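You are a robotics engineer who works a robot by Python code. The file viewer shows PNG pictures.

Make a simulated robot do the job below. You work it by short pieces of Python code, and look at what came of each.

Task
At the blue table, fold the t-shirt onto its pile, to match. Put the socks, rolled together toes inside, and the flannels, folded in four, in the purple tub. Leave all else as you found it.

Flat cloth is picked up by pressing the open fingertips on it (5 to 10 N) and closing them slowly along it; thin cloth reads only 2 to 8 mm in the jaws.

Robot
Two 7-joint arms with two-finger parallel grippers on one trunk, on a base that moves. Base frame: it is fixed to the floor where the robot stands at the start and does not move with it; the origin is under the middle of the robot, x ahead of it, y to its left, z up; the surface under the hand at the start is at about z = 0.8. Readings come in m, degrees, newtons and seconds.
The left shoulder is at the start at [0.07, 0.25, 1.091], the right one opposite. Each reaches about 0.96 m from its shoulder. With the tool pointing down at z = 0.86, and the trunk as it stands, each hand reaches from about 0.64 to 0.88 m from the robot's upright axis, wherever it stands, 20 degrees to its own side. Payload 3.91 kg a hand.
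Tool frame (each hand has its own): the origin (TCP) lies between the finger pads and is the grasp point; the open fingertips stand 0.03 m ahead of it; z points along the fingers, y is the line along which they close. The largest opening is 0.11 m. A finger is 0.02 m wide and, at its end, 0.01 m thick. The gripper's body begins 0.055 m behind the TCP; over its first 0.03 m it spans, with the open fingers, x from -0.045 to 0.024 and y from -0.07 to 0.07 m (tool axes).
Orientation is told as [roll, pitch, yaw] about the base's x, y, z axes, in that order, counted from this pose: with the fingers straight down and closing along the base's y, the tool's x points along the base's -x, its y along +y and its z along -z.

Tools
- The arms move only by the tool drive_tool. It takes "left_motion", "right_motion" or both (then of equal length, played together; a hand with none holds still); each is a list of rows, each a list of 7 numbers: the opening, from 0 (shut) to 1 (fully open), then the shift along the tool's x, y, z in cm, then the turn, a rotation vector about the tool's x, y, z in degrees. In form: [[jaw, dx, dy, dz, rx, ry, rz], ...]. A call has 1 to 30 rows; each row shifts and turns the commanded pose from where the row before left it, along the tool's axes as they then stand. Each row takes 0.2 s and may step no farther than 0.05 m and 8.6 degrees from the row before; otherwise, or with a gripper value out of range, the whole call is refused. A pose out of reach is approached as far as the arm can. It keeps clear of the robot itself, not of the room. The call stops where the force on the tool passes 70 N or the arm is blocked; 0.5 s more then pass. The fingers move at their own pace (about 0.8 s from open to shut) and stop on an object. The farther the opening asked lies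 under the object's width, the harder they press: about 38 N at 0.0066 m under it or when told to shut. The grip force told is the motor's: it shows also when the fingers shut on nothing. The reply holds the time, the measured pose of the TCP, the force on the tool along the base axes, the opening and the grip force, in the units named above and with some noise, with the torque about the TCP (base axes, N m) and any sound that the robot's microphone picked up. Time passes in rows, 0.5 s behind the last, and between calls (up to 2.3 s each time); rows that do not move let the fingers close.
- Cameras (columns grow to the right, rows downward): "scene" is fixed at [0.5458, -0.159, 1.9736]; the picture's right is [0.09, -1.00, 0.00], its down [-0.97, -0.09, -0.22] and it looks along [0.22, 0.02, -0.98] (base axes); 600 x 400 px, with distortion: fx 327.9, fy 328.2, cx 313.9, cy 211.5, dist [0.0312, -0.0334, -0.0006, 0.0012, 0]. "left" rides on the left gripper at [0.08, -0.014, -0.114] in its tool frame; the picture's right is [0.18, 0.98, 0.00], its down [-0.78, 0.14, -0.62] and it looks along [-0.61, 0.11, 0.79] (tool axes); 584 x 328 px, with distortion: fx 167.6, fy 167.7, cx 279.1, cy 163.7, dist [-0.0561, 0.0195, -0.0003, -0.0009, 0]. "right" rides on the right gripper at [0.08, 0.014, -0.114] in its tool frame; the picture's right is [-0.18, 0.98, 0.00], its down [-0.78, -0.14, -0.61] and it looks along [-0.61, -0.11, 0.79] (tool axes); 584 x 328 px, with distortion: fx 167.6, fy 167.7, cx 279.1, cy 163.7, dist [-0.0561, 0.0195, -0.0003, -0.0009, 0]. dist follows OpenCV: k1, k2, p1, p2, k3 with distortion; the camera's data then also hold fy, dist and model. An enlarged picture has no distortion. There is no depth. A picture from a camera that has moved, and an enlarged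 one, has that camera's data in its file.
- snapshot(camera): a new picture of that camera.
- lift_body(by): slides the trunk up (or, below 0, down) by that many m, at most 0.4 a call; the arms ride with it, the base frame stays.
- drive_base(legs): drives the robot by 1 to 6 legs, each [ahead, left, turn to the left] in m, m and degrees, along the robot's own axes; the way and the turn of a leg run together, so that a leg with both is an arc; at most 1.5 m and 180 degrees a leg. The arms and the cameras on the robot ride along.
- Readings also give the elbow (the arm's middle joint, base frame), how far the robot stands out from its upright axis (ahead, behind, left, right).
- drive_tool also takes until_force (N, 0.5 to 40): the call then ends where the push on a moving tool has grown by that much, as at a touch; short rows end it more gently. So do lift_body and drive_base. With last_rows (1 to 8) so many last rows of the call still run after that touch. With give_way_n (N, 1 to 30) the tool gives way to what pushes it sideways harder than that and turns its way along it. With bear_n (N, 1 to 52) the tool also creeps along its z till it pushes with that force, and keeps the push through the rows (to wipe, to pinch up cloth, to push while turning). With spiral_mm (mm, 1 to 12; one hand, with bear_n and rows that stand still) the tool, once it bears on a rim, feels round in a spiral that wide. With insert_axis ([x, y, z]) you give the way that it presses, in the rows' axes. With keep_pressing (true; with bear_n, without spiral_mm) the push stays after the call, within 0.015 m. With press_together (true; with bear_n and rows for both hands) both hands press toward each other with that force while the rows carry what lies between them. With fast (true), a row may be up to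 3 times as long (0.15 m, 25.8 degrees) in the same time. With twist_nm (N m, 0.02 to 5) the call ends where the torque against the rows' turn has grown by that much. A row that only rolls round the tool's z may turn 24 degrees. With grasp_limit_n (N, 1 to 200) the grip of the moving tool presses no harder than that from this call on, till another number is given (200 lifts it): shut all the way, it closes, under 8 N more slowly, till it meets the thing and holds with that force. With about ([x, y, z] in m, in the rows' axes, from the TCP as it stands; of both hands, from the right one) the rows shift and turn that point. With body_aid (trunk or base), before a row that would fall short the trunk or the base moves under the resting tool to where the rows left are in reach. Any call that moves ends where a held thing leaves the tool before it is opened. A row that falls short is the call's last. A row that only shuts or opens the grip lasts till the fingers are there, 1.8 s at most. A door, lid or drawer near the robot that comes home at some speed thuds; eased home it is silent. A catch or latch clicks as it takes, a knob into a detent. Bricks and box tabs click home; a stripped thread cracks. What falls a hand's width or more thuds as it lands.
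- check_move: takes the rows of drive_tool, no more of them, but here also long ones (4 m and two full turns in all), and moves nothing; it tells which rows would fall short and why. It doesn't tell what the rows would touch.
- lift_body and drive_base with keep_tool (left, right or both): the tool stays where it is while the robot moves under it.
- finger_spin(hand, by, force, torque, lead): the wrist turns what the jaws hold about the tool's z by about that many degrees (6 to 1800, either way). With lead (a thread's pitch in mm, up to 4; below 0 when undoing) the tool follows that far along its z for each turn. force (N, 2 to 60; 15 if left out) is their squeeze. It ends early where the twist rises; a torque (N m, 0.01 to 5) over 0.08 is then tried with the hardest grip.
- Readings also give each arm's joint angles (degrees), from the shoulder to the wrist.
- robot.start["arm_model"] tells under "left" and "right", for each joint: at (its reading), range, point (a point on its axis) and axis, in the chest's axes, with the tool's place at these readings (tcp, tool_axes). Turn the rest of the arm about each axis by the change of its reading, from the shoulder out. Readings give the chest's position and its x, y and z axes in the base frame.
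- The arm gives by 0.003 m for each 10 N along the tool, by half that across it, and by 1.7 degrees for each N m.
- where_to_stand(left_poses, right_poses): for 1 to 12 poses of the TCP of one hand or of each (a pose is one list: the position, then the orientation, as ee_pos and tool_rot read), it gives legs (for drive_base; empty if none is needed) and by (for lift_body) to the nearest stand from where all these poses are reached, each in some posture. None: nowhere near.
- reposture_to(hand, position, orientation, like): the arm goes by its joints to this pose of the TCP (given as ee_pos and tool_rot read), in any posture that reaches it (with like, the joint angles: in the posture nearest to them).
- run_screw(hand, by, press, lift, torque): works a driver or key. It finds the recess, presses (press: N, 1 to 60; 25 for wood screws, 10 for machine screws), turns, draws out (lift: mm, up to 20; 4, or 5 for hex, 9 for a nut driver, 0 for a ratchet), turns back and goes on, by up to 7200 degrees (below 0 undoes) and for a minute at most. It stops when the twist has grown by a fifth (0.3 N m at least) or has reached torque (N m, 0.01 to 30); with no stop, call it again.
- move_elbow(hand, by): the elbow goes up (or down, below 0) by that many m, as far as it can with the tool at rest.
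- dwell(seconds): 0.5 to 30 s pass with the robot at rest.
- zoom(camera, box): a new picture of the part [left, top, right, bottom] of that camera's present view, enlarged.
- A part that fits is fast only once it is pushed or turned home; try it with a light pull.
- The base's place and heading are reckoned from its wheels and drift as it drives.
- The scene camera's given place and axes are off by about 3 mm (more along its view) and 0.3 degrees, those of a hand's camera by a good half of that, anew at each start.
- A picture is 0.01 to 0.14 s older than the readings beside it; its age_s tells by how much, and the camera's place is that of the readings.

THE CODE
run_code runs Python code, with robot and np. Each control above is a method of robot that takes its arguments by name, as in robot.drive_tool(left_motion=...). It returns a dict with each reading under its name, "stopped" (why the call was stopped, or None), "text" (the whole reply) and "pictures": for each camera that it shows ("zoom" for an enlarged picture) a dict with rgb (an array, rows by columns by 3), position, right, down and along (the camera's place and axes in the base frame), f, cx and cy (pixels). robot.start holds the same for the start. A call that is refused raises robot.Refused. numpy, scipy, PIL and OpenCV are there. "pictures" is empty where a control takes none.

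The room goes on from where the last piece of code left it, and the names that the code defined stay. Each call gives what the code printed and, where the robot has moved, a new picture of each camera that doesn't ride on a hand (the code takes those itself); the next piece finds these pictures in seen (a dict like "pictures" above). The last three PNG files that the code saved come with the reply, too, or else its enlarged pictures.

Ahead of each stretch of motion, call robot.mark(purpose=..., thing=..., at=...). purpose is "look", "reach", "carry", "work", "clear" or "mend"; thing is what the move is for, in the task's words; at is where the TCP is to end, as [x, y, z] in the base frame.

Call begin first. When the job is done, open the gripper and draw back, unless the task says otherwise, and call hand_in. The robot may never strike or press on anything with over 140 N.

Request:
begin()

```text
The code runs in /workdir/runs/start0.
time_s: 0.0
left_ee_pos: [0.5363, 0.1927, 0.9697]
left_tool_rot: [0.0, 0.0, -0.3]
left_wrist_force: [0.0, 0.0, 0.0]
left_torque: [0.0, 0.0, 0.0]
left_gripper_width: 0.1099
left_finger_force: 0.0
left_joint angles: [94.2, 45.3, -84.3, 110.8, 95.7, -96.9, 65.7]
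left_elbow: [0.365, 0.5199, 1.1149]
right_ee_pos: [0.4483, -0.2216, 1.0621]
right_tool_rot: [-0.2, 0.1, 0.0]
right_wrist_force: [0.0, 0.0, 0.0]
right_torque: [0.0, 0.0, 0.0]
right_gripper_width: 0.1099
right_finger_force: 0.2
right_joint angles: [115.0, 53.2, -91.7, 122.0, -67.6, 97.6, -110.0]
right_elbow: [0.3019, -0.5581, 1.198]
trunk travel left (down, up): [-0.526, 0.414]
robot x, y, heading: [0.0014, -0.004, -0.2]
stands out: [0.59, 0.29, 0.59, 0.62]
chest position: [0.004, -0.0002, 1.0906]
chest axes: [[1.0, 0.0, -0.0037], [0.0, 1.0, 0.0001], [0.0037, -0.0001, 1.0]]
at 0 s; pictures: scene
```

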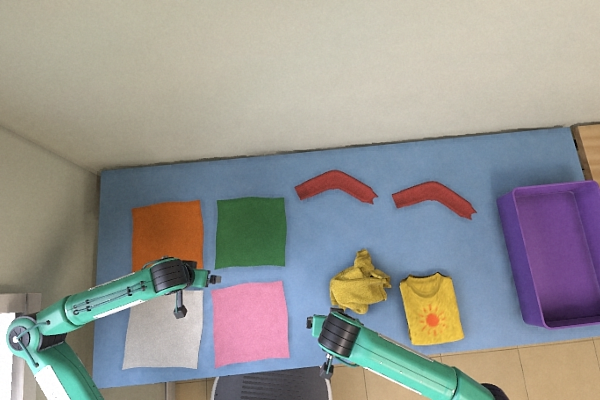

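```python
import json
print(robot.start.keys())
print(robot.start['text'])
print(robot.start['arm_model'])
from PIL import Image
def save(p,name,scale=1):
    im=Image.fromarray(np.asarray(p['rgb']).astype(np.uint8))
    if scale!=1: im=im.resize((int(im.width*scale),int(im.height*scale)),Image.LANCZOS)
    im.save(name)
r=robot.zoom(camera='scene',box=[310,230,490,360])
print({k:(v if k!='rgb' else v.shape) for k,v in r['pictures']['zoom'].items()})
save(r['pictures']['zoom'],'a.png')
r=robot.zoom(camera='scene',box=[280,140,490,250])
save(r['pictures']['zoom'],'b.png')
r=robot.zoom(camera='scene',box=[90,170,330,400])
save(r['pictures']['zoom'],'c.png')
```

```text
dict_keys(['stopped', 'text', 'time_s', 'left_ee_pos', 'left_tool_rot', 'left_wrist_force', 'left_torque', 'left_gripper_width', 'left_finger_force', 'left_joint angles', 'left_elbow', 'right_ee_pos', 'right_tool_rot', 'right_wrist_force', 'right_torque', 'right_gripper_width', 'right_finger_force', 'right_joint angles', 'right_elbow', 'trunk travel left (down, up)', 'robot x, y, heading', 'stands out', 'chest position', 'chest axes', 'pictures', 'arm_model'])
time_s: 0.0
left_ee_pos: [0.5363, 0.1927, 0.9697]
left_tool_rot: [0.0, 0.0, -0.3]
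left_wrist_force: [0.0, 0.0, 0.0]
left_torque: [0.0, 0.0, 0.0]
left_gripper_width: 0.1099
left_finger_force: 0.0
left_joint angles: [94.2, 45.3, -84.3, 110.8, 95.7, -96.9, 65.7]
left_elbow: [0.365, 0.5199, 1.1149]
right_ee_pos: [0.4483, -0.2216, 1.0621]
right_tool_rot: [-0.2, 0.1, 0.0]
right_wrist_force: [0.0, 0.0, 0.0]
right_torque: [0.0, 0.0, 0.0]
right_gripper_width: 0.1099
right_finger_force: 0.2
right_joint angles: [115.0, 53.2, -91.7, 122.0, -67.6, 97.6, -110.0]
right_elbow: [0.3019, -0.5581, 1.198]
trunk travel left (down, up): [-0.526, 0.414]
robot x, y, heading: [0.0014, -0.004, -0.2]
stands out: [0.59, 0.29, 0.59, 0.62]
chest position: [0.004, -0.0002, 1.0906]
chest axes: [[1.0, 0.0, -0.0037], [0.0, 1.0, 0.0001], [0.0037, -0.0001, 1.0]]
{'left': {'at': [94.21, 45.27, -84.3, 110.78, 95.7, -96.9, 65.72], 'range': [[-66.0, 170.0], [-23.0, 147.0], [-147.0, 147.0], [2.0, 144.0], [-164.0, 164.0], [-115.0, 115.0], [-172.0, 172.0]], 'point': [[0.066, 0.1745, 0.0006], [0.066, 0.2501, 0.0005], [0.1502, 0.3354, 0.007], [0.3606, 0.5203, 0.0253], [0.4264, 0.4212, 0.0421], [0.5277, 0.1931, 0.0734], [0.5282, 0.193, 0.0184]], 'axis': [[0.0, -1.0, 0.0001], [-0.0771, 0.0001, 0.997], [-0.7017, -0.7104, -0.0542], [0.147, -0.07, -0.9867], [-0.4028, 0.9068, -0.1244], [-0.9136, -0.4067, -0.0067], [-0.0078, 0.0011, 1.0]], 'slides': [False, False, False, False, False, False, False], 'tcp': [0.5292, 0.1929, -0.1166], 'tool_axes': [[-1.0, 0.005, -0.0078], [0.005, 1.0, -0.0011], [0.0078, -0.0011, -1.0]]}, 'right': {'at': [114.99, 53.22, -91.7, 121.96, -67.63, 97.64, -110.03], 'range': [[-66.0, 170.0], [-23.0, 147.0], [-147.0, 147.0], [2.0, 144.0], [-164.0, 164.0], [-115.0, 115.0], [-172.0, 172.0]], 'point': [[0.066, -0.1743, 0.0006], [0.066, -0.2499, 0.0006], [0.131, -0.346, 0.0312], [0.2974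, -0.5583, 0.1089], [0.3545, -0.4552, 0.1321], [0.4397, -0.2208, 0.1652], [0.44, -0.221, 0.1102]], 'axis': [[0.0, -1.0, 0.0001], [0.4258, -0.0001, -0.9048], [0.5417, -0.8009, 0.2551], [-0.4041, 0.0179, 0.9145], [0.3387, 0.9317, 0.1314], [-0.9396, 0.3423, -0.0058], [0.0049, -0.0035, -1.0]], 'slides': [False, False, False, False, False, False, False], 'tcp': [0.4407, -0.2214, -0.0248], 'tool_axes': [[-1.0, -0.0002, -0.0049], [-0.0002, 1.0, -0.0035], [0.0049, -0.0035, -1.0]]}}
{'position': array([ 0.5458, -0.159 ,  1.9736]), 'right': array([ 0.0889, -0.996 ,  0.    ]), 'down': array([-0.9722, -0.0868, -0.2176]), 'along': array([ 0.2167,  0.0193, -0.976 ]), 'f': 1003.2, 'cx': 38.7, 'cy': -56.5, 'age_s': 0.056, 'rgb': (396, 600, 3)}
at 0 s; pictures: a.png, b.png, c.png
```

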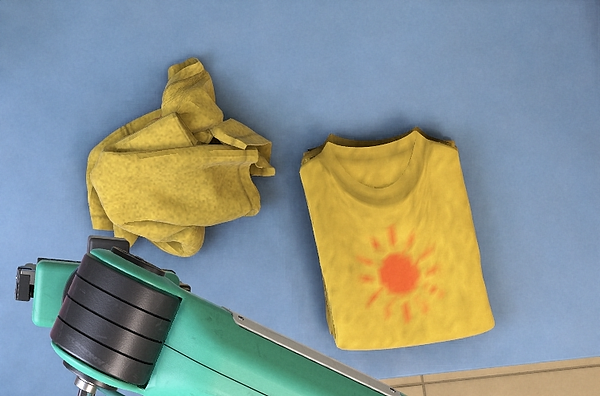

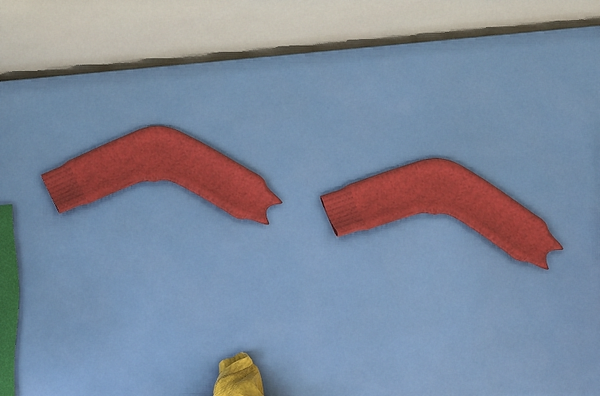

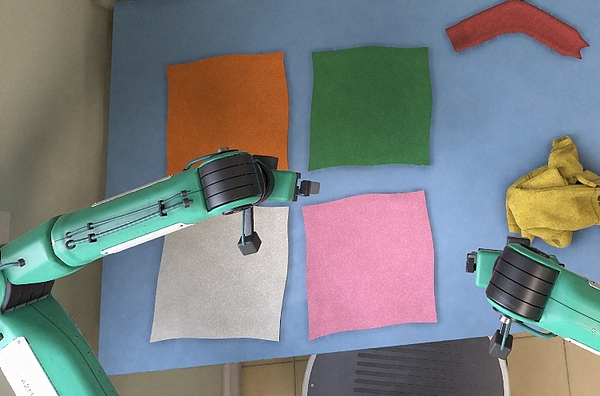

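```python
r=robot.zoom(camera='scene',box=[310,240,410,320])
save(r['pictures']['zoom'],'a.png',1.5)
r=robot.snapshot(camera='left'); pl=r['pictures']['left']; save(pl,'b.png',1.7)
r=robot.snapshot(camera='right'); pr=r['pictures']['right']; save(pr,'c.png',1.7)
print({k:(v if k!='rgb' else v.shape) for k,v in pr.items()})
print({k:(v if k!='rgb' else v.shape) for k,v in robot.start['pictures']['scene'].items()})
```

```text
{'position': array([ 0.3698, -0.2069,  1.1752]), 'right': array([ 0.1782,  0.984 , -0.0042]), 'down': array([ 0.777 , -0.1381,  0.6142]), 'along': array([ 0.6038, -0.1128, -0.7891]), 'f': 167.6, 'cx': 279.1, 'cy': 163.7, 'fy': 167.7, 'dist': array([-0.0561,  0.0195, -0.0003, -0.0009,  0.    ]), 'model': 'radial', 'age_s': 0.032, 'rgb': (328, 584, 3)}
{'position': array([ 0.5458, -0.159 ,  1.9736]), 'right': array([ 0.0889, -0.996 ,  0.    ]), 'down': array([-0.9722, -0.0868, -0.2176]), 'along': array([ 0.2167,  0.0193, -0.976 ]), 'f': 327.9, 'cx': 313.9, 'cy': 211.5, 'fy': 328.2, 'dist': array([ 0.0312, -0.0334, -0.0006,  0.0012,  0.    ]), 'model': 'radial', 'age_s': 0.056, 'rgb': (400, 600, 3)}
at 0 s; pictures: a.png, b.png, c.png
```

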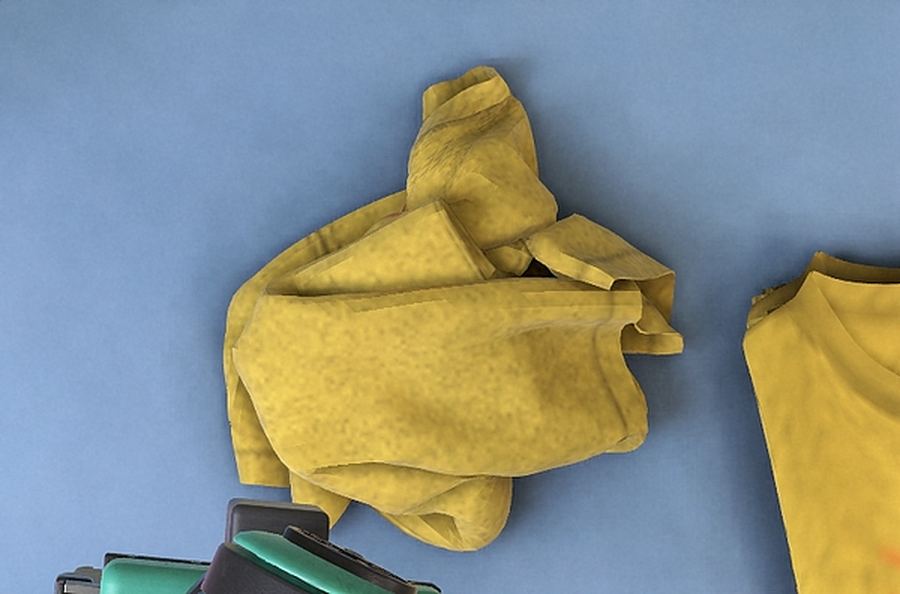

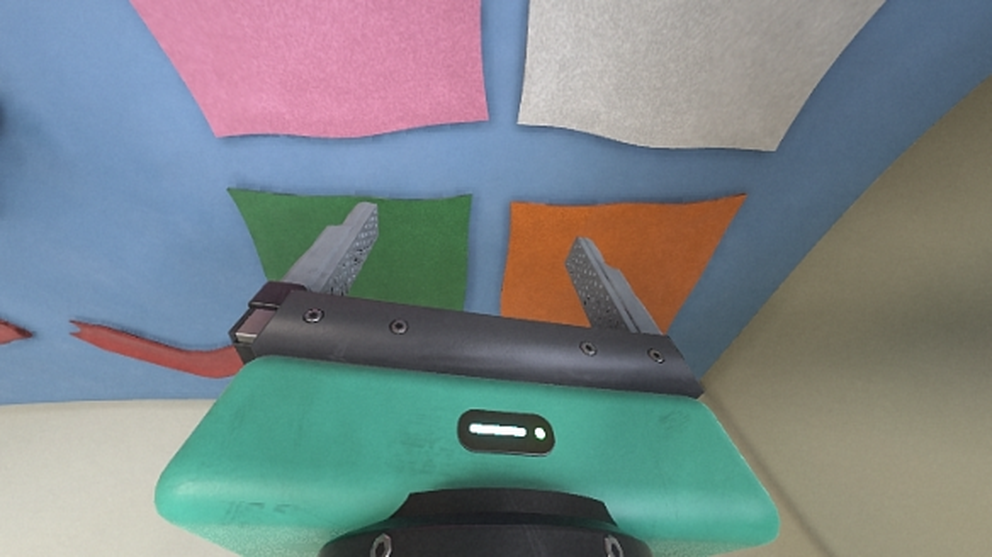

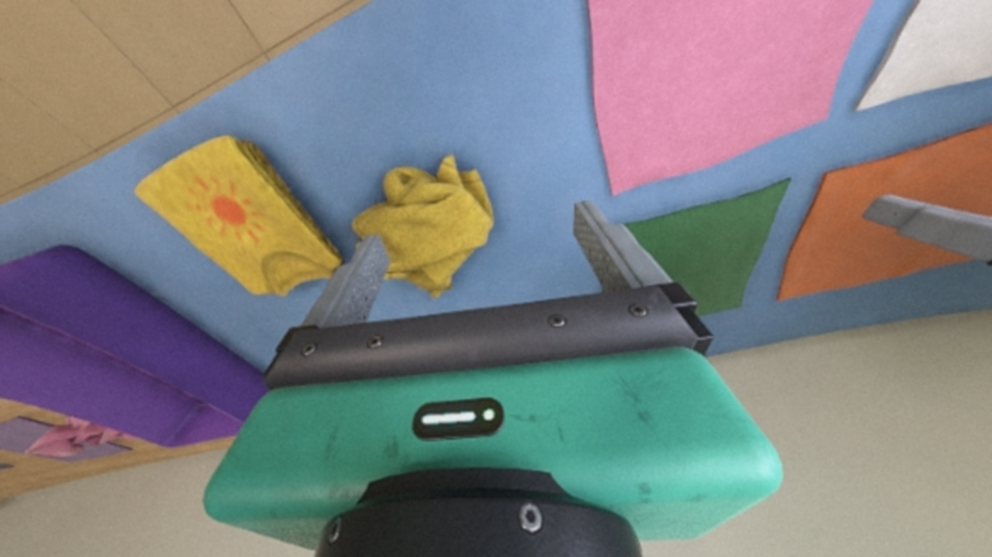

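```python
import cv2
from scipy.spatial.transform import Rotation as Rot
def camK(p):
    return np.array([[p['f'],0,p['cx']],[0,p.get('fy',p['f']),p['cy']],[0,0,1.]]), np.array(p.get('dist',np.zeros(5)),float)
def camR(p): return np.array([p['right'],p['down'],p['along']],float)
def ray(p,u,v):
    K,D=camK(p)
    xy=cv2.undistortPointsIter(np.array([[[u,v]]],float),K,D,None,None,(3,100,1e-9))[0,0]
    d=camR(p).T@np.array([xy[0],xy[1],1.]); return np.array(p['position'],float),d/np.linalg.norm(d)
def onz(p,u,v,z):
    o,d=ray(p,u,v); return o+d*(z-o[2])/d[2]
def proj(p,P):
    P=np.asarray(P,float).reshape(-1,3); K,D=camK(p)
    c=(P-np.array(p['position']))@camR(p).T
    x=c[:,0]/c[:,2]; y=c[:,1]/c[:,2]; r2=x*x+y*y
    k=1+D[0]*r2+D[1]*r2**2+D[4]*r2**3
    xd=x*k+2*D[2]*x*y+D[3]*(r2+2*x*x); yd=y*k+D[2]*(r2+2*y*y)+2*D[3]*x*y
    uv=np.stack([K[0,0]*xd+K[0,2],K[1,1]*yd+K[1,2]],1); uv[c[:,2]<=0]=-1e4
    return uv
def tri(obs):
    A=np.zeros((3,3));b=np.zeros(3);rs=[]
    for p,u,v in obs:
        o,d=ray(p,u,v);M=np.eye(3)-np.outer(d,d);A+=M;b+=M@o;rs.append((o,M))
    X=np.linalg.solve(A,b); return X,[float(np.linalg.norm(M@(X-o))) for o,M in rs]
def ortho(p,xr,yr,z,ppm=1000,grid=0.05,name=None):
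    H=int((xr[1]-xr[0])*ppm);W=int((yr[1]-yr[0])*ppm)
    X,Y=np.meshgrid(xr[1]-(np.arange(H)+.5)/ppm,yr[1]-(np.arange(W)+.5)/ppm,indexing='ij')
    uv=proj(p,np.stack([X.ravel(),Y.ravel(),np.full(X.size,z)],1)).astype(np.float32)
    im=cv2.remap(np.asarray(p['rgb']).astype(np.uint8),uv[:,0].reshape(H,W),uv[:,1].reshape(H,W),cv2.INTER_CUBIC)
    raw=im.copy()
    if grid:
        ov=im.copy()
        for x in np.arange(np.ceil(xr[0]/grid)*grid,xr[1],grid):
            r_=int((xr[1]-x)*ppm); cv2.line(ov,(0,r_),(W,r_),(255,255,255),1)
        for y in np.arange(np.ceil(yr[0]/grid)*grid,yr[1],grid):
            c_=int((yr[1]-y)*ppm); cv2.line(ov,(c_,0),(c_,H),(255,255,255),1)
        im=cv2.addWeighted(im,.75,ov,.25,0)
        for x in np.arange(np.ceil(xr[0]/grid)*grid,xr[1],grid):
            cv2.putText(im,'%.2f'%x,(2,int((xr[1]-x)*ppm)-2),0,.4,(0,0,0),1,cv2.LINE_AA)
        for y in np.arange(np.ceil(yr[0]/grid)*grid,yr[1],grid):
            cv2.putText(im,'%.2f'%y,(int((yr[1]-y)*ppm)+2,12),0,.4,(0,0,0),1,cv2.LINE_AA)
    if name: Image.fromarray(im).save(name)
    return raw
ps=robot.snapshot(camera='scene')['pictures']['scene']
# table height by triangulation
k=1.7
for nm,s,l,r_ in [('pink far right',(283,280),(215/k,135/k),(612/k,193/k)),('green near left',(215,268),(472/k,195/k),(790/k,178/k)),('pink far left',(211,290),(489/k,121/k),(829/k,118/k))]:
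    print(nm,tri([(ps,*s),(pl,*l),(pr,*r_)]))
ortho(ps,(0.1,1.15),(-1.25,0.75),0.8,ppm=700,grid=0.1,name='a.png')
r=robot.zoom(camera='right',box=[60,60,310,200]); save(r['pictures']['zoom'],'b.png',1.7)
r=robot.zoom(camera='scene',box=[480,110,600,340]); save(r['pictures']['zoom'],'c.png',1.5)
```

```text
pink far right (array([ 0.54921889, -0.04935479,  0.7995433 ]), [0.0030462771224165864, 0.0020285181749963356, 0.004568813441391192])
green near left (array([0.57020629, 0.19619151, 0.7925833 ]), [0.0023529583039579604, 0.0012597205245839036, 0.003492805245249158])
pink far left (array([0.49632934, 0.1976448 , 0.79823866]), [0.0016546318719661015, 0.001820401587374419, 0.0019599749909584387])
at 0 s; pictures: a.png, b.png, c.png
```

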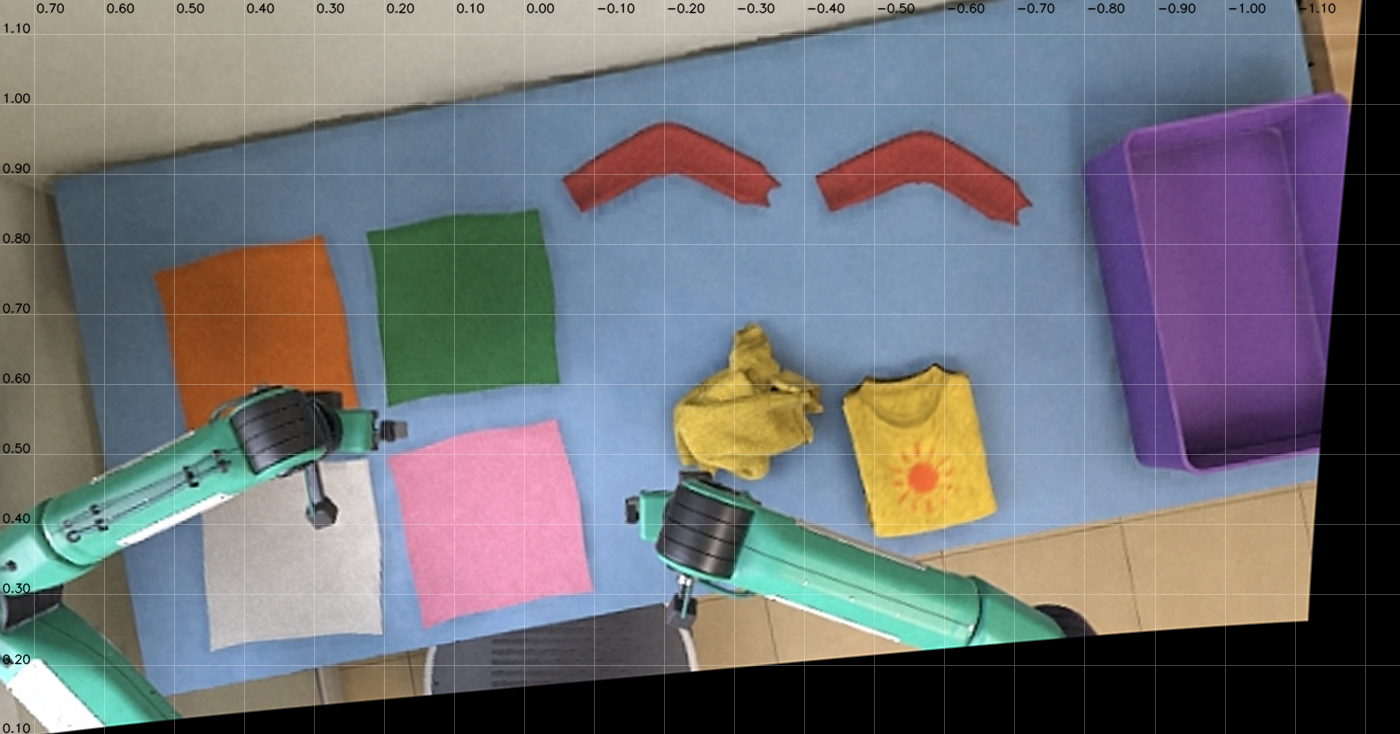

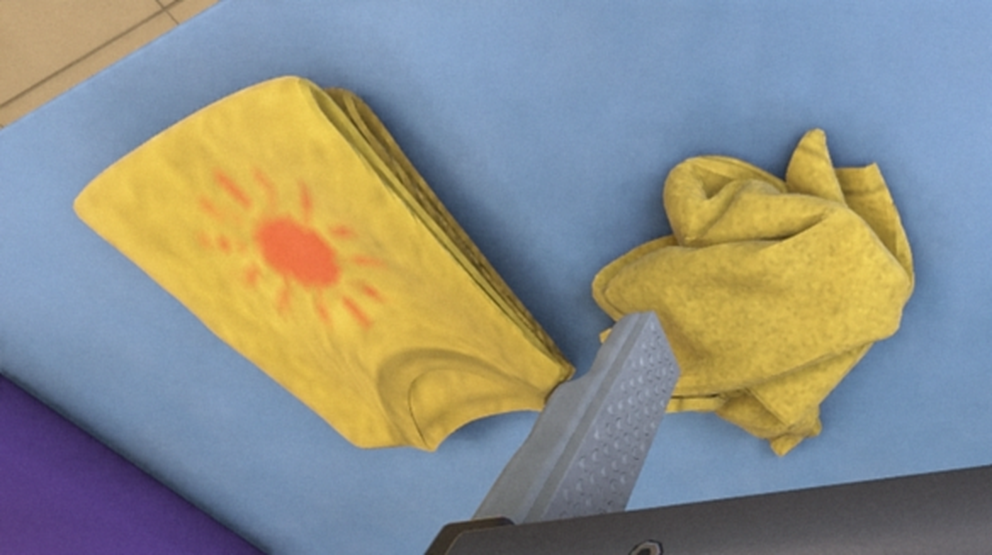

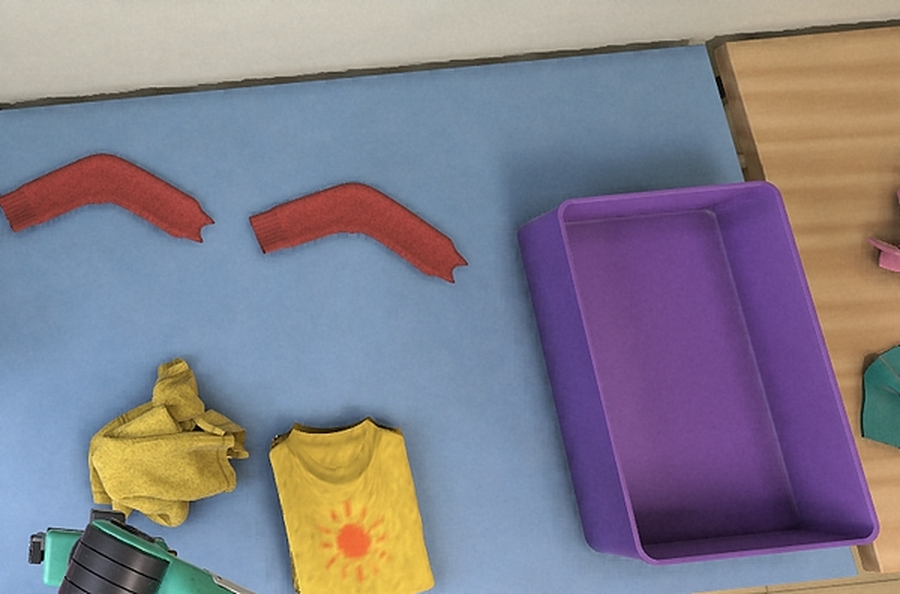

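```python
r=robot.zoom(camera='scene',box=[0,100,200,400]); pz=r['pictures']['zoom']; save(pz,'a.png',1.5)
r=robot.zoom(camera='scene',box=[385,265,485,355]); pp=r['pictures']['zoom']; save(pp,'b.png',1.5)
r=robot.zoom(camera='right',box=[75,70,205,180]); pp2=r['pictures']['zoom']; save(pp2,'c.png',1.7)
```

```text
at 0 s; pictures: a.png, b.png, c.png
```

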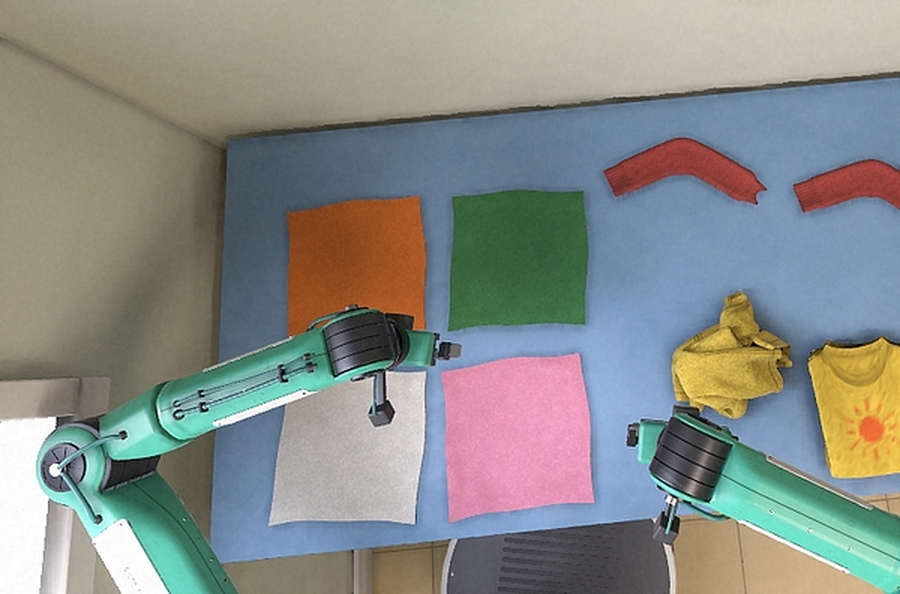

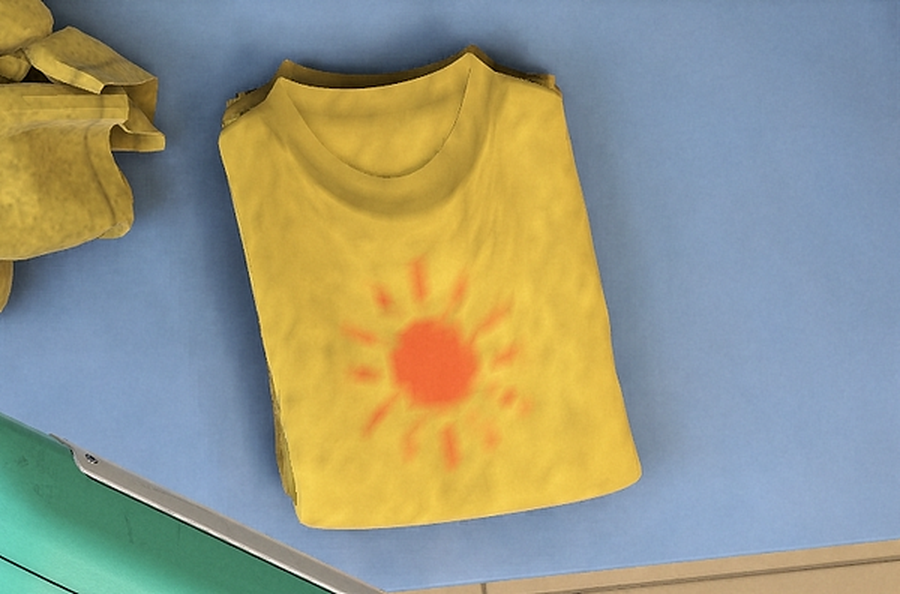

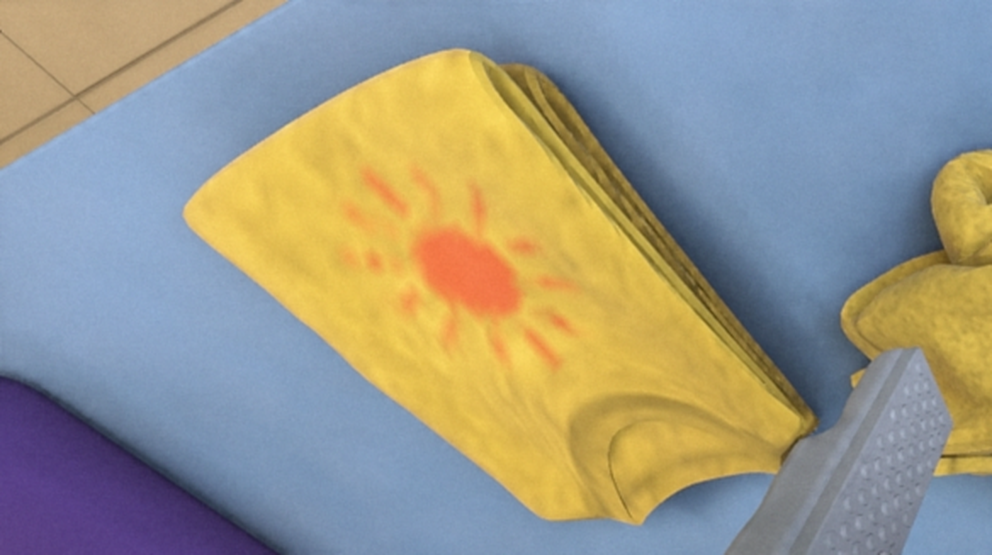

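```python
ZT=0.80
c=[onz(pz,229/1.5,139/1.5,ZT),onz(pz,899/1.5,78/1.5,ZT),onz(pz,211/1.5,541/1.5,ZT),onz(pz,240/1.5,561/1.5,ZT),onz(pz,899/1.5,493/1.5,ZT),onz(ps,571,127,ZT),onz(ps,590,338,ZT)]
for x in c: print(x.round(3))
for a,b in [(0,1),(0,5),(3,4),(3,6)]:
    d=c[b]-c[a]; print(np.degrees(np.arctan2(d[0],-d[1])))
d=c[0]-c[2]; print(np.degrees(np.arctan2(d[1],d[0])))
# pile
print(tri([(pp,434/1.5,362/1.5),(pp2,467/1.7,272/1.7)]))
print(tri([(pp,470/1.5,54/1.5),(pp2,641/1.7,523/1.7)]))
print(tri([(pp,640/1.5,478/1.5),(pp2,186/1.7,212/1.7)]))
r=robot.check_move(right_motion=[[1,5,0,22,0,0,0]]); print(r)
r=robot.check_move(left_motion=[[1,25,0,14,0,0,0]]); print(r['text'])
r=robot.where_to_stand(left_poses=[[0.3,0.2,0.83,0,0,10],[0.8,0.2,0.83,0,0,10]],right_poses=[[0.3,-0.1,0.83,0,0,10],[0.8,-0.1,0.83,0,0,10]]); print(r)
```

```text
[0.892 0.672 0.8  ]
[ 1.134 -0.617  0.8  ]
[0.186 0.538 0.8  ]
[0.16  0.483 0.8  ]
[ 0.365 -0.619  0.8  ]
[ 1.226 -1.093  0.8  ]
[ 0.454 -1.099  0.8  ]
10.654575263417568
10.733273924757746
10.566264738868496
10.559576641662423
10.680007470248343
(array([ 0.46637158, -0.56231674,  0.82534511]), [0.002066371336606263, 0.0020663713366060954])
(array([ 0.62282162, -0.58122345,  0.81876586]), [0.0008695426545837783, 0.0008695426545837962])
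(array([ 0.42007357, -0.66526312,  0.82429332]), [0.0018518124265698187, 0.0018518124265698229])
{'stopped': None, 'text': 'every row is in reach', 'every row is in reach': '', 'pictures': {}}
left hand would fall short: row 1 (row 1: joint 4 at its end (1 is at the shoulder); short by 0.061 m and 0.0 degrees; the last pose is in reach with the trunk moved by 0.1 m; with body_aid the robot looks for a place from which the rows are in reach)
{'stopped': None, 'text': 'legs: [[0.225, 0.075, 0.0]]\nby: 0.2', 'legs': [[0.225, 0.075, 0.0]], 'by': 0.2, 'pictures': {}}
at 0 s; pictures: scene
```

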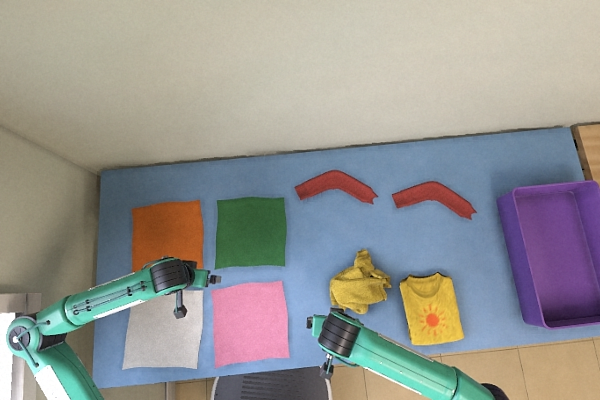

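```python
TH=np.radians(10.65)
RT=np.array([[np.cos(TH),-np.sin(TH),0],[np.sin(TH),np.cos(TH),0],[0,0,1]])
def T2B(p): return RT@np.asarray(p,float)
def B2T(p): return RT.T@np.asarray(p,float)
def tcam(p):
    q=dict(p)
    for k in ['position','right','down','along']: q[k]=B2T(p[k])
    return q
def snap(cam): return tcam(robot.snapshot(camera=cam)['pictures'][cam])
def zoom(cam,box): return tcam(robot.zoom(camera=cam,box=[int(b) for b in box])['pictures']['zoom'])
def topview(ur,vr,z=0.8,ppm=1500,grid=0.05,name='a.png',cam='scene'):
    p=snap(cam)
    uv=proj(p,[[u,v,z] for u in ur for v in vr])
    H,W=p['rgb'].shape[:2]
    box=[max(0,uv[:,0].min()-2),max(0,uv[:,1].min()-2),min(W,uv[:,0].max()+2),min(H,uv[:,1].max()+2)]
    q=zoom(cam,box)
    return q,ortho(q,ur,vr,z,ppm,grid,name)
q,_=topview((0.2,1.02),(-0.3,0.55),ppm=1100,name='a.png')
q,_=topview((0.2,1.02),(-1.35,-0.1),ppm=1100,name='b.png')
AM=robot.start['arm_model']
def fk(h,q):
    m=AM[h]; R=np.eye(3); t=np.zeros(3); pts=[];axs=[]
    for i in range(7):
        a=np.array(m['axis'][i]);a/=np.linalg.norm(a);p=np.array(m['point'][i])
        pts.append(R@p+t); axs.append(R@a)
        Ri=Rot.from_rotvec(a*np.radians(q[i]-m['at'][i])).as_matrix()
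        t=R@(p-Ri@p)+t; R=R@Ri
    return R@np.array(m['tcp'])+t, R@np.array(m['tool_axes']).T, np.array(pts), np.array(axs)
from scipy.optimize import least_squares
R0=np.diag([-1.,1,-1])
def eul2R(e): return Rot.from_euler('xyz',e,degrees=True).as_matrix()@R0
def R2eul(R): return Rot.from_matrix(R@R0).as_euler('xyz',degrees=True)
def ik(h,p,R,q0,w=1e-4):
    rg=np.array(AM[h]['range'])
    q0=np.clip(q0,rg[:,0]+2.1,rg[:,1]-2.1)
    def f(q):
        P,Rr,_,_=fk(h,q)
        return np.r_[P-p,0.2*Rot.from_matrix(Rr@R.T).as_rotvec(),w*np.radians(q-q0)*10]
    s=least_squares(f,q0,bounds=(rg[:,0]+2,rg[:,1]-2),x_scale=50,max_nfev=60)
    return s.x,np.linalg.norm(s.fun[:6])
for dz in [0,0.1,0.2,0.3]:
    out=[]
    for x in [0.25,0.3,0.4,0.5,0.6,0.7,0.8,0.9,0.95]:
        qq,e=ik('left',np.array([x,0.1,0.83-1.0906-dz]),R0,np.array(AM['left']['at']))
        out.append('%.2f:%.3f(e%.2f,%.2f)'%(x,e,*fk('left',qq)[2][3][1:]))
    print(dz,' '.join(out))
```

```text
0 0.25:0.031(e0.41,-0.20) 0.30:0.002(e0.46,-0.09) 0.40:0.000(e0.47,-0.06) 0.50:0.000(e0.46,-0.05) 0.60:0.000(e0.42,-0.04) 0.70:0.000(e0.37,-0.04) 0.80:0.000(e0.25,-0.04) 0.90:0.058(e0.18,-0.04) 0.95:0.095(e0.18,-0.04)
0.1 0.25:0.000(e0.45,-0.18) 0.30:0.000(e0.46,-0.15) 0.40:0.000(e0.47,-0.12) 0.50:0.000(e0.45,-0.10) 0.60:0.000(e0.41,-0.09) 0.70:0.000(e0.35,-0.09) 0.80:0.000(e0.20,-0.09) 0.90:0.070(e0.18,-0.09) 0.95:0.106(e0.18,-0.08)
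0.2 0.25:0.000(e0.46,-0.22) 0.30:0.000(e0.46,-0.20) 0.40:0.000(e0.45,-0.17) 0.50:0.000(e0.43,-0.15) 0.60:0.000(e0.39,-0.14) 0.70:0.000(e0.32,-0.14) 0.80:0.019(e0.17,-0.14) 0.90:0.091(e0.18,-0.13) 0.95:0.128(e0.19,-0.13)
0.3 0.25:0.000(e0.45,-0.26) 0.30:0.000(e0.45,-0.24) 0.40:0.000(e0.43,-0.22) 0.50:0.000(e0.40,-0.20) 0.60:0.000(e0.36,-0.19) 0.70:0.000(e0.26,-0.19) 0.80:0.051(e0.18,-0.18) 0.90:0.122(e0.19,-0.17) 0.95:0.159(e0.19,-0.17)
at 0 s; pictures: a.png, b.png
```

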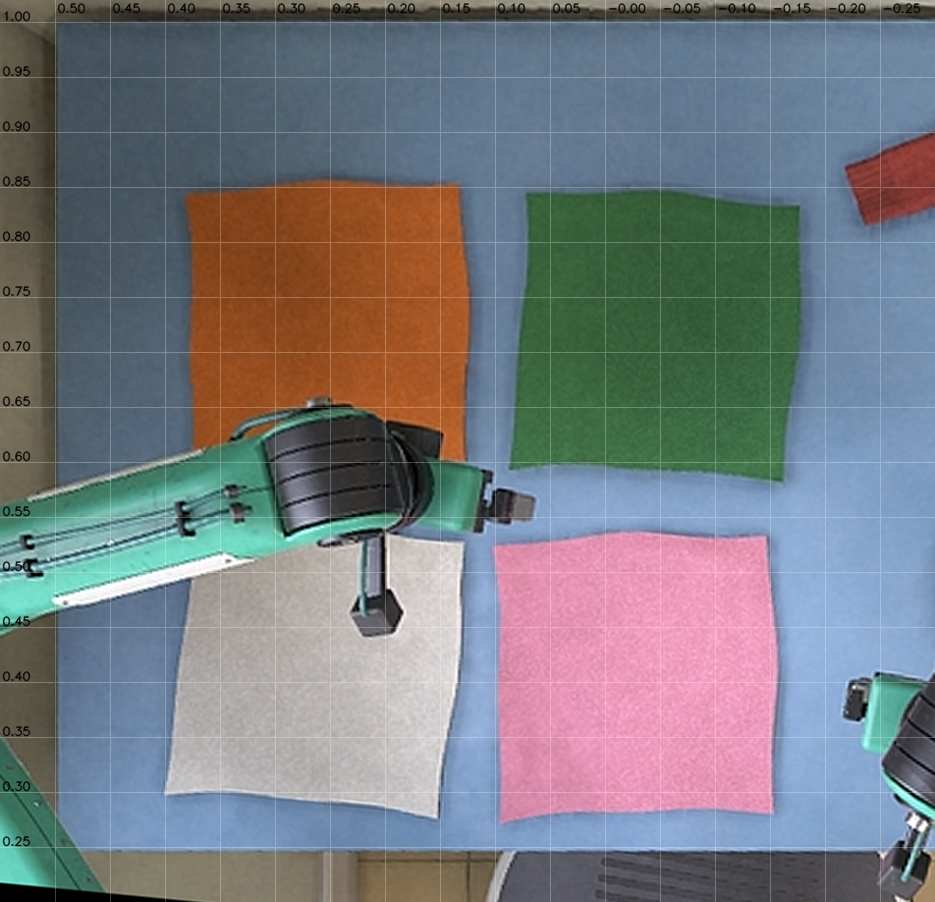

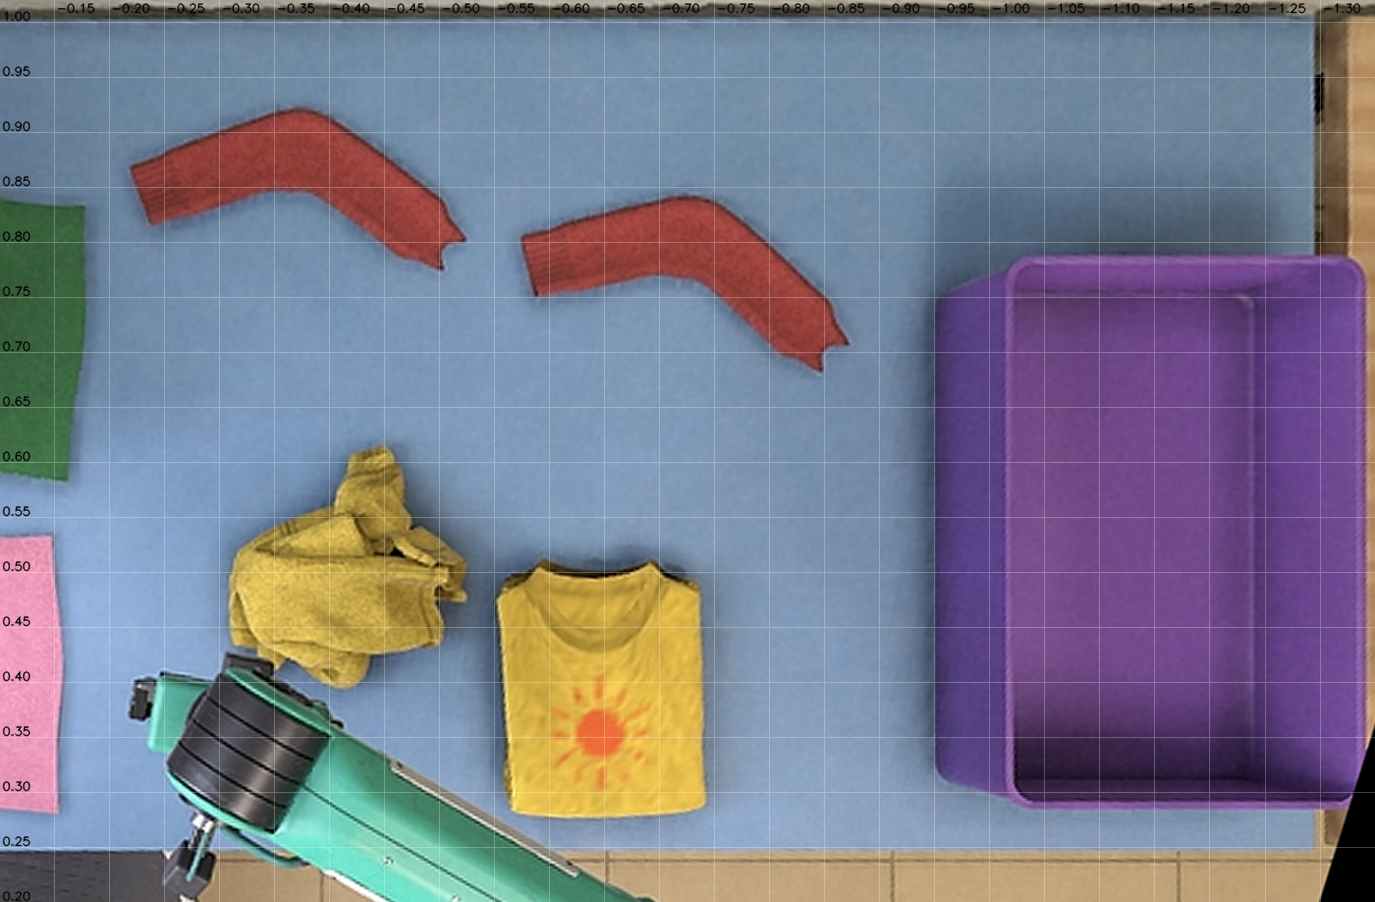

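```python
from scipy.interpolate import CubicSpline, PchipInterpolator
from scipy.spatial.transform import Slerp
S=dict(robot.start)
def upd(r):
    for k,v in r.items():
        if k not in('pictures',): S[k]=v
    return r
# W = table frame as the scene camera sees it; told (odometry) frame -> W by CAL
CAL={'th':0.0,'d':np.zeros(3)}
def Rz(a): return Rot.from_euler('z',a,degrees=True).as_matrix()
def told2W(p): return Rz(CAL['th'])@B2T(p)+CAL['d']
def W2told(p): return T2B(Rz(-CAL['th'])@(np.asarray(p,float)-CAL['d']))
def RW(): return Rz(CAL['th'])@RT.T
def tcam(p,hand=False):
    q=dict(p)
    if hand:
        q['position']=told2W(p['position'])
        for k in ['right','down','along']: q[k]=RW()@np.array(p[k])
    else:
        for k in ['position','right','down','along']: q[k]=B2T(p[k])
    return q
def snap(cam): return tcam(robot.snapshot(camera=cam)['pictures'][cam],cam!='scene')
def zoom(cam,box): return tcam(robot.zoom(camera=cam,box=[int(b) for b in box])['pictures']['zoom'],cam!='scene')
def pose(h):
    R=RW()@eul2R(S[h+'_tool_rot']); return told2W(S[h+'_ee_pos'])+0.03*R[:,2],R
def ori(yaw=0,tilt=0,toward=0):
    # fingers lean by tilt so that they point toward azimuth 'toward' (table frame)
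    a=np.radians(toward); ax=np.array([np.sin(a),-np.cos(a),0])
    return Rot.from_rotvec(ax*np.radians(tilt)).as_matrix()@Rz(yaw)@R0
def jaw(h): return float(np.clip(S[h+'_gripper_width']/0.11,0,1))
JAW={'left':1.0,'right':1.0}
def sample(h,wps,n,ease=True,start=None,ts=None):
    p0,R0_=pose(h) if start is None else start
    P=[p0];Rs=[R0_];J=[JAW[h]]
    for w in wps:
        P.append(P[-1] if w[0] is None else np.array(w[0],float))
        Rs.append(Rs[-1] if len(w)<2 or w[1] is None else w[1])
        J.append(J[-1] if len(w)<3 or w[2] is None else w[2])
    P=np.array(P);rr=Rot.from_matrix(np.array(Rs))
    d=np.array([max(np.linalg.norm(P[i+1]-P[i]),(rr[i].inv()*rr[i+1]).magnitude()*0.3,1e-3) for i in range(len(P)-1)])
    t=np.r_[0,np.cumsum(d)]/d.sum() if ts is None else np.r_[0,ts]
    s=np.arange(1,n+1)/n
    if ease: s=0.5*s+0.5*(0.5-0.5*np.cos(np.pi*s))
    s=np.clip(s,0,1);t[-1]=1
    pp_=PchipInterpolator(t,P)(s); R_=Slerp(t,rr)(s).as_matrix(); j=np.interp(s,t,J)
    return [(pp_[i],R_[i],j[i]) for i in range(n)]
def torows(h,seq,start=None):
    p,R=pose(h) if start is None else start
    c=p-0.03*R[:,2];rows=[]
    for p2,R2,j in seq:
        c2=p2-0.03*R2[:,2]
        rows.append([float(np.clip(j,0,1))]+list(map(float,R.T@(c2-c)*100))+list(map(float,Rot.from_matrix(R.T@R2).as_rotvec(degrees=True))))
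        c,R=c2,R2
    return rows
def plan(left=None,right=None,step=0.04,ang=7.5,nmin=2,ts=None,ease=True):
    hs={h:w for h,w in(('left',left),('right',right)) if w is not None}
    for n in range(nmin,200):
        seqs={h:sample(h,w,n,ease,ts=ts) for h,w in hs.items()}
        rows={h:torows(h,s) for h,s in seqs.items()}
        if all(np.linalg.norm(r[1:4])<=step*100 and np.linalg.norm(r[4:])<=ang for rs in rows.values() for r in rs): return rows
def report():
    for h in('left','right'):
        p,R=pose(h)
        print(h,'tip',p.round(4),'eul',R2eul(R).round(1),'w',S[h+'_gripper_width'],'F',S[h+'_wrist_force'],'elb',told2W(S[h+'_elbow']).round(2),'q',np.round(S[h+'_joint angles']).astype(int).tolist())
    print('t',S['time_s'],'base',base().round(3),'chest z',S['chest position'][2],'stopped',S['stopped'])
def base():
    x,y,a=S['robot x, y, heading']; p=told2W([x,y,0]); return np.array([p[0],p[1],a-np.degrees(TH)+CAL['th']])
def check(rows):
    r=robot.check_move(**{h+'_motion':v[:30] for h,v in rows.items()}); return r['text']
def run(rows,chk=True,**kw):
    n=len(next(iter(rows.values())))
    k=int(np.ceil(n/30)); m=int(np.ceil(n/k))
    for i in range(0,n,m):
        part={h:v[i:i+m] for h,v in rows.items()}
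        if chk:
            t=check(part)
            if 'every row is in reach' not in t: raise RuntimeError(t)
        r=upd(robot.drive_tool(**{h+'_motion':v for h,v in part.items()},**kw))
        for h,v in part.items(): JAW[h]=v[-1][0]
        extra=[l for l in r['text'].split('\n') if not any(l.startswith(x) for x in('time_s','left_','right_','trunk','robot x','stands','chest'))]
        if extra: print('>>',extra)
        if r['stopped']: print('STOPPED',r['stopped']); break
    return r
def mark(purpose,thing,at): robot.mark(purpose=purpose,thing=thing,at=[float(x) for x in W2told(np.array(at,float)+[0,0,0.03])])
def toldpose(p,R):
    return [float(x) for x in W2told(np.array(p)-0.03*R[:,2])],[float(x) for x in R2eul(RW().T@R)]
def chestpose(p,R,b=None,cz=None):
    b=base() if b is None else b; cz=S['chest position'][2] if cz is None else cz
    Rb=Rz(b[2]); return Rb.T@(np.array(p)-0.03*R[:,2]-[b[0],b[1],cz])-[0.004,0,0],Rb.T@R
QN={'left':np.array([94,45,-84,100,96,-97,60.]),'right':np.array([94,45,-84,100,96,-97,60.])}
def tryik(h,p,R,b=None,cz=None,q0=None):
    b=base() if b is None else b; cz=S['chest position'][2] if cz is None else cz
    pc,Rc=chestpose(p,R,b,cz); q,e=ik(h,pc,Rc,QN[h] if q0 is None else np.array(q0,float))
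    el=Rz(b[2])@fk(h,q)[2][3]+[b[0],b[1],cz]
    return q,e,el
report()
b=np.array([-0.17,-0.17,0])
for h,v,yw in(('left',0.08,-90),('right',-0.13,90)):
    for p,R in(([0.51,v,0.8],ori(yw)),([0.32,v,0.825],ori(yw,38,0))):
        q,e,el=tryik(h,p,R,b); print(h,p,q.round(),round(e,4),el.round(2))
for p,R in(([0.34,-0.13,0.8],ori(0)),([0.34,0.06,0.825],ori(0,38,-90))):
    q,e,el=tryik('left',p,R,b); print(p,q.round(),round(e,4),el.round(2))
q,raw=topview((0.25,0.57),(-0.2,0.13),ppm=2800,grid=0.02,name='a.png')
```

```text
left tip [0.5627 0.0903 0.9397] eul [  0.   0. -11.] w 0.1099 F [0.0, 0.0, 0.0] elb [0.45 0.44 1.11] q [94, 45, -84, 111, 96, -97, 66]
right tip [ 0.3996 -0.3007  1.0321] eul [ -0.2   0.1 -10.6] w 0.1099 F [0.0, 0.0, 0.0] elb [ 0.19 -0.6   1.2 ] q [115, 53, -92, 122, -68, 98, -110]
t 0.0 base [ 1.000e-03 -4.000e-03 -1.085e+01] chest z 1.0906 stopped None
left [0.51, 0.08, 0.8] [ 84.  38. -92.  80.  87. -84. -48.] 0.0 [0.22 0.31 1.06]
left [0.32, 0.08, 0.825] [  89.   64. -109.  140.   35.  -74.   -1.] 0.0 [0.09 0.43 1.08]
right [0.51, -0.13, 0.8] [ 85.   5. -93.  63.  87. -85. -32.] 0.0 [ 0.29 -0.43  1.05]
right [0.32, -0.13, 0.825] [  96.    8. -110.  121.   50.  -87.   29.] 0.0 [ 0.29 -0.46  1.13]
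[0.34, -0.13, 0.8] [ 82.  25. -91. 107.  82. -87.  82.] 0.0 [0.26 0.23 1.04]
[0.34, 0.06, 0.825] [ 71.  67. -82. 112. 110. -59.  35.] 0.0 [0.06 0.44 1.04]
at 0 s; pictures: a.png
```

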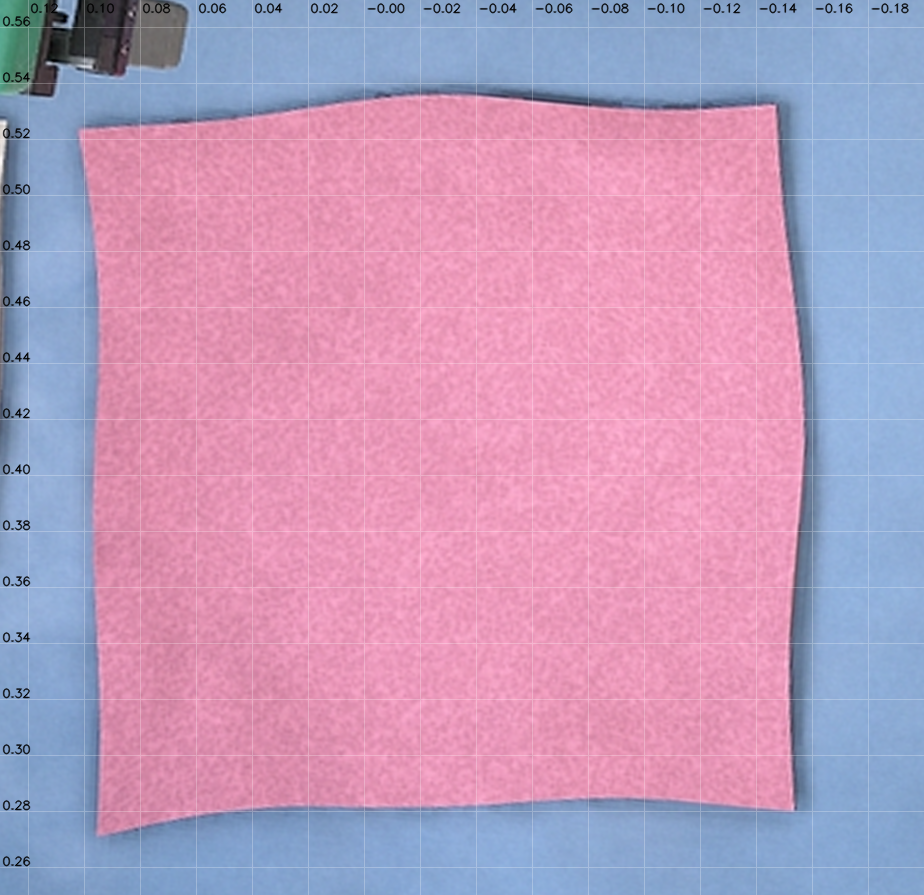

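```python
def leg(target,b=None):
    b=base() if b is None else b
    th=target[2]-b[2]; d=Rz(-b[2]-th/2)@np.array([target[0]-b[0],target[1]-b[1],0])
    k=1 if abs(th)<1e-3 else (np.radians(th)/2)/np.sin(np.radians(th)/2)
    return [float(d[0]*k),float(d[1]*k),float(th)]
mark('reach','pink flannel',[0.50,0.08,0.83])
L=leg([-0.15,-0.20,0]); print(L)
r=upd(robot.drive_base(legs=[L])); print(r['text']); report()
pl=snap('left'); pr=snap('right'); save(pl,'a.png',1.7); save(pr,'b.png',1.7)
```

```text
[-0.13164611014262215, -0.20948756540253644, 10.85]
time_s: 2.2
left_ee_pos: [0.3763, 0.0606, 0.9705]
left_tool_rot: [0.0, 0.0, 10.5]
left_wrist_force: [0.3, 0.0, -0.5]
left_torque: [-0.01, 0.03, 0.0]
left_gripper_width: 0.1099
left_finger_force: 0.0
left_joint angles: [94.2, 45.2, -84.3, 110.8, 95.8, -96.9, 65.7]
left_elbow: [0.147, 0.351, 1.115]
right_ee_pos: [0.368, -0.3629, 1.0627]
right_tool_rot: [-0.2, 0.2, 10.9]
right_wrist_force: [-0.2, 0.2, -0.4]
right_torque: [-0.02, -0.02, 0.01]
right_gripper_width: 0.1099
right_finger_force: 0.0
right_joint angles: [115.0, 53.3, -91.7, 121.9, -67.6, 97.7, -110.1]
right_elbow: [0.2871, -0.7202, 1.1979]
trunk travel left (down, up): [-0.526, 0.414]
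robot x, y, heading: [-0.1181, -0.2314, 10.8]
stands out: [0.59, 0.29, 0.59, 0.63]
chest position: [-0.1103, -0.2288, 1.0908]
chest axes: [[0.9821, 0.1882, -0.0032], [-0.1882, 0.9821, 0.0006], [0.0033, 0.0, 1.0]]
left tip [ 0.381  -0.01    0.9405] eul [ 0.   0.  -0.2] w 0.1099 F [0.3, 0.0, -0.5] elb [0.21 0.32 1.12] q [94, 45, -84, 111, 96, -97, 66]
right tip [ 0.2945 -0.4248  1.0327] eul [-0.2  0.2  0.3] w 0.1099 F [-0.2, 0.2, -0.4] elb [ 0.15 -0.76  1.2 ] q [115, 53, -92, 122, -68, 98, -110]
t 2.2 base [-0.159 -0.206  0.15 ] chest z 1.0908 stopped None
at 2 s; pictures: scene, a.png, b.png
```

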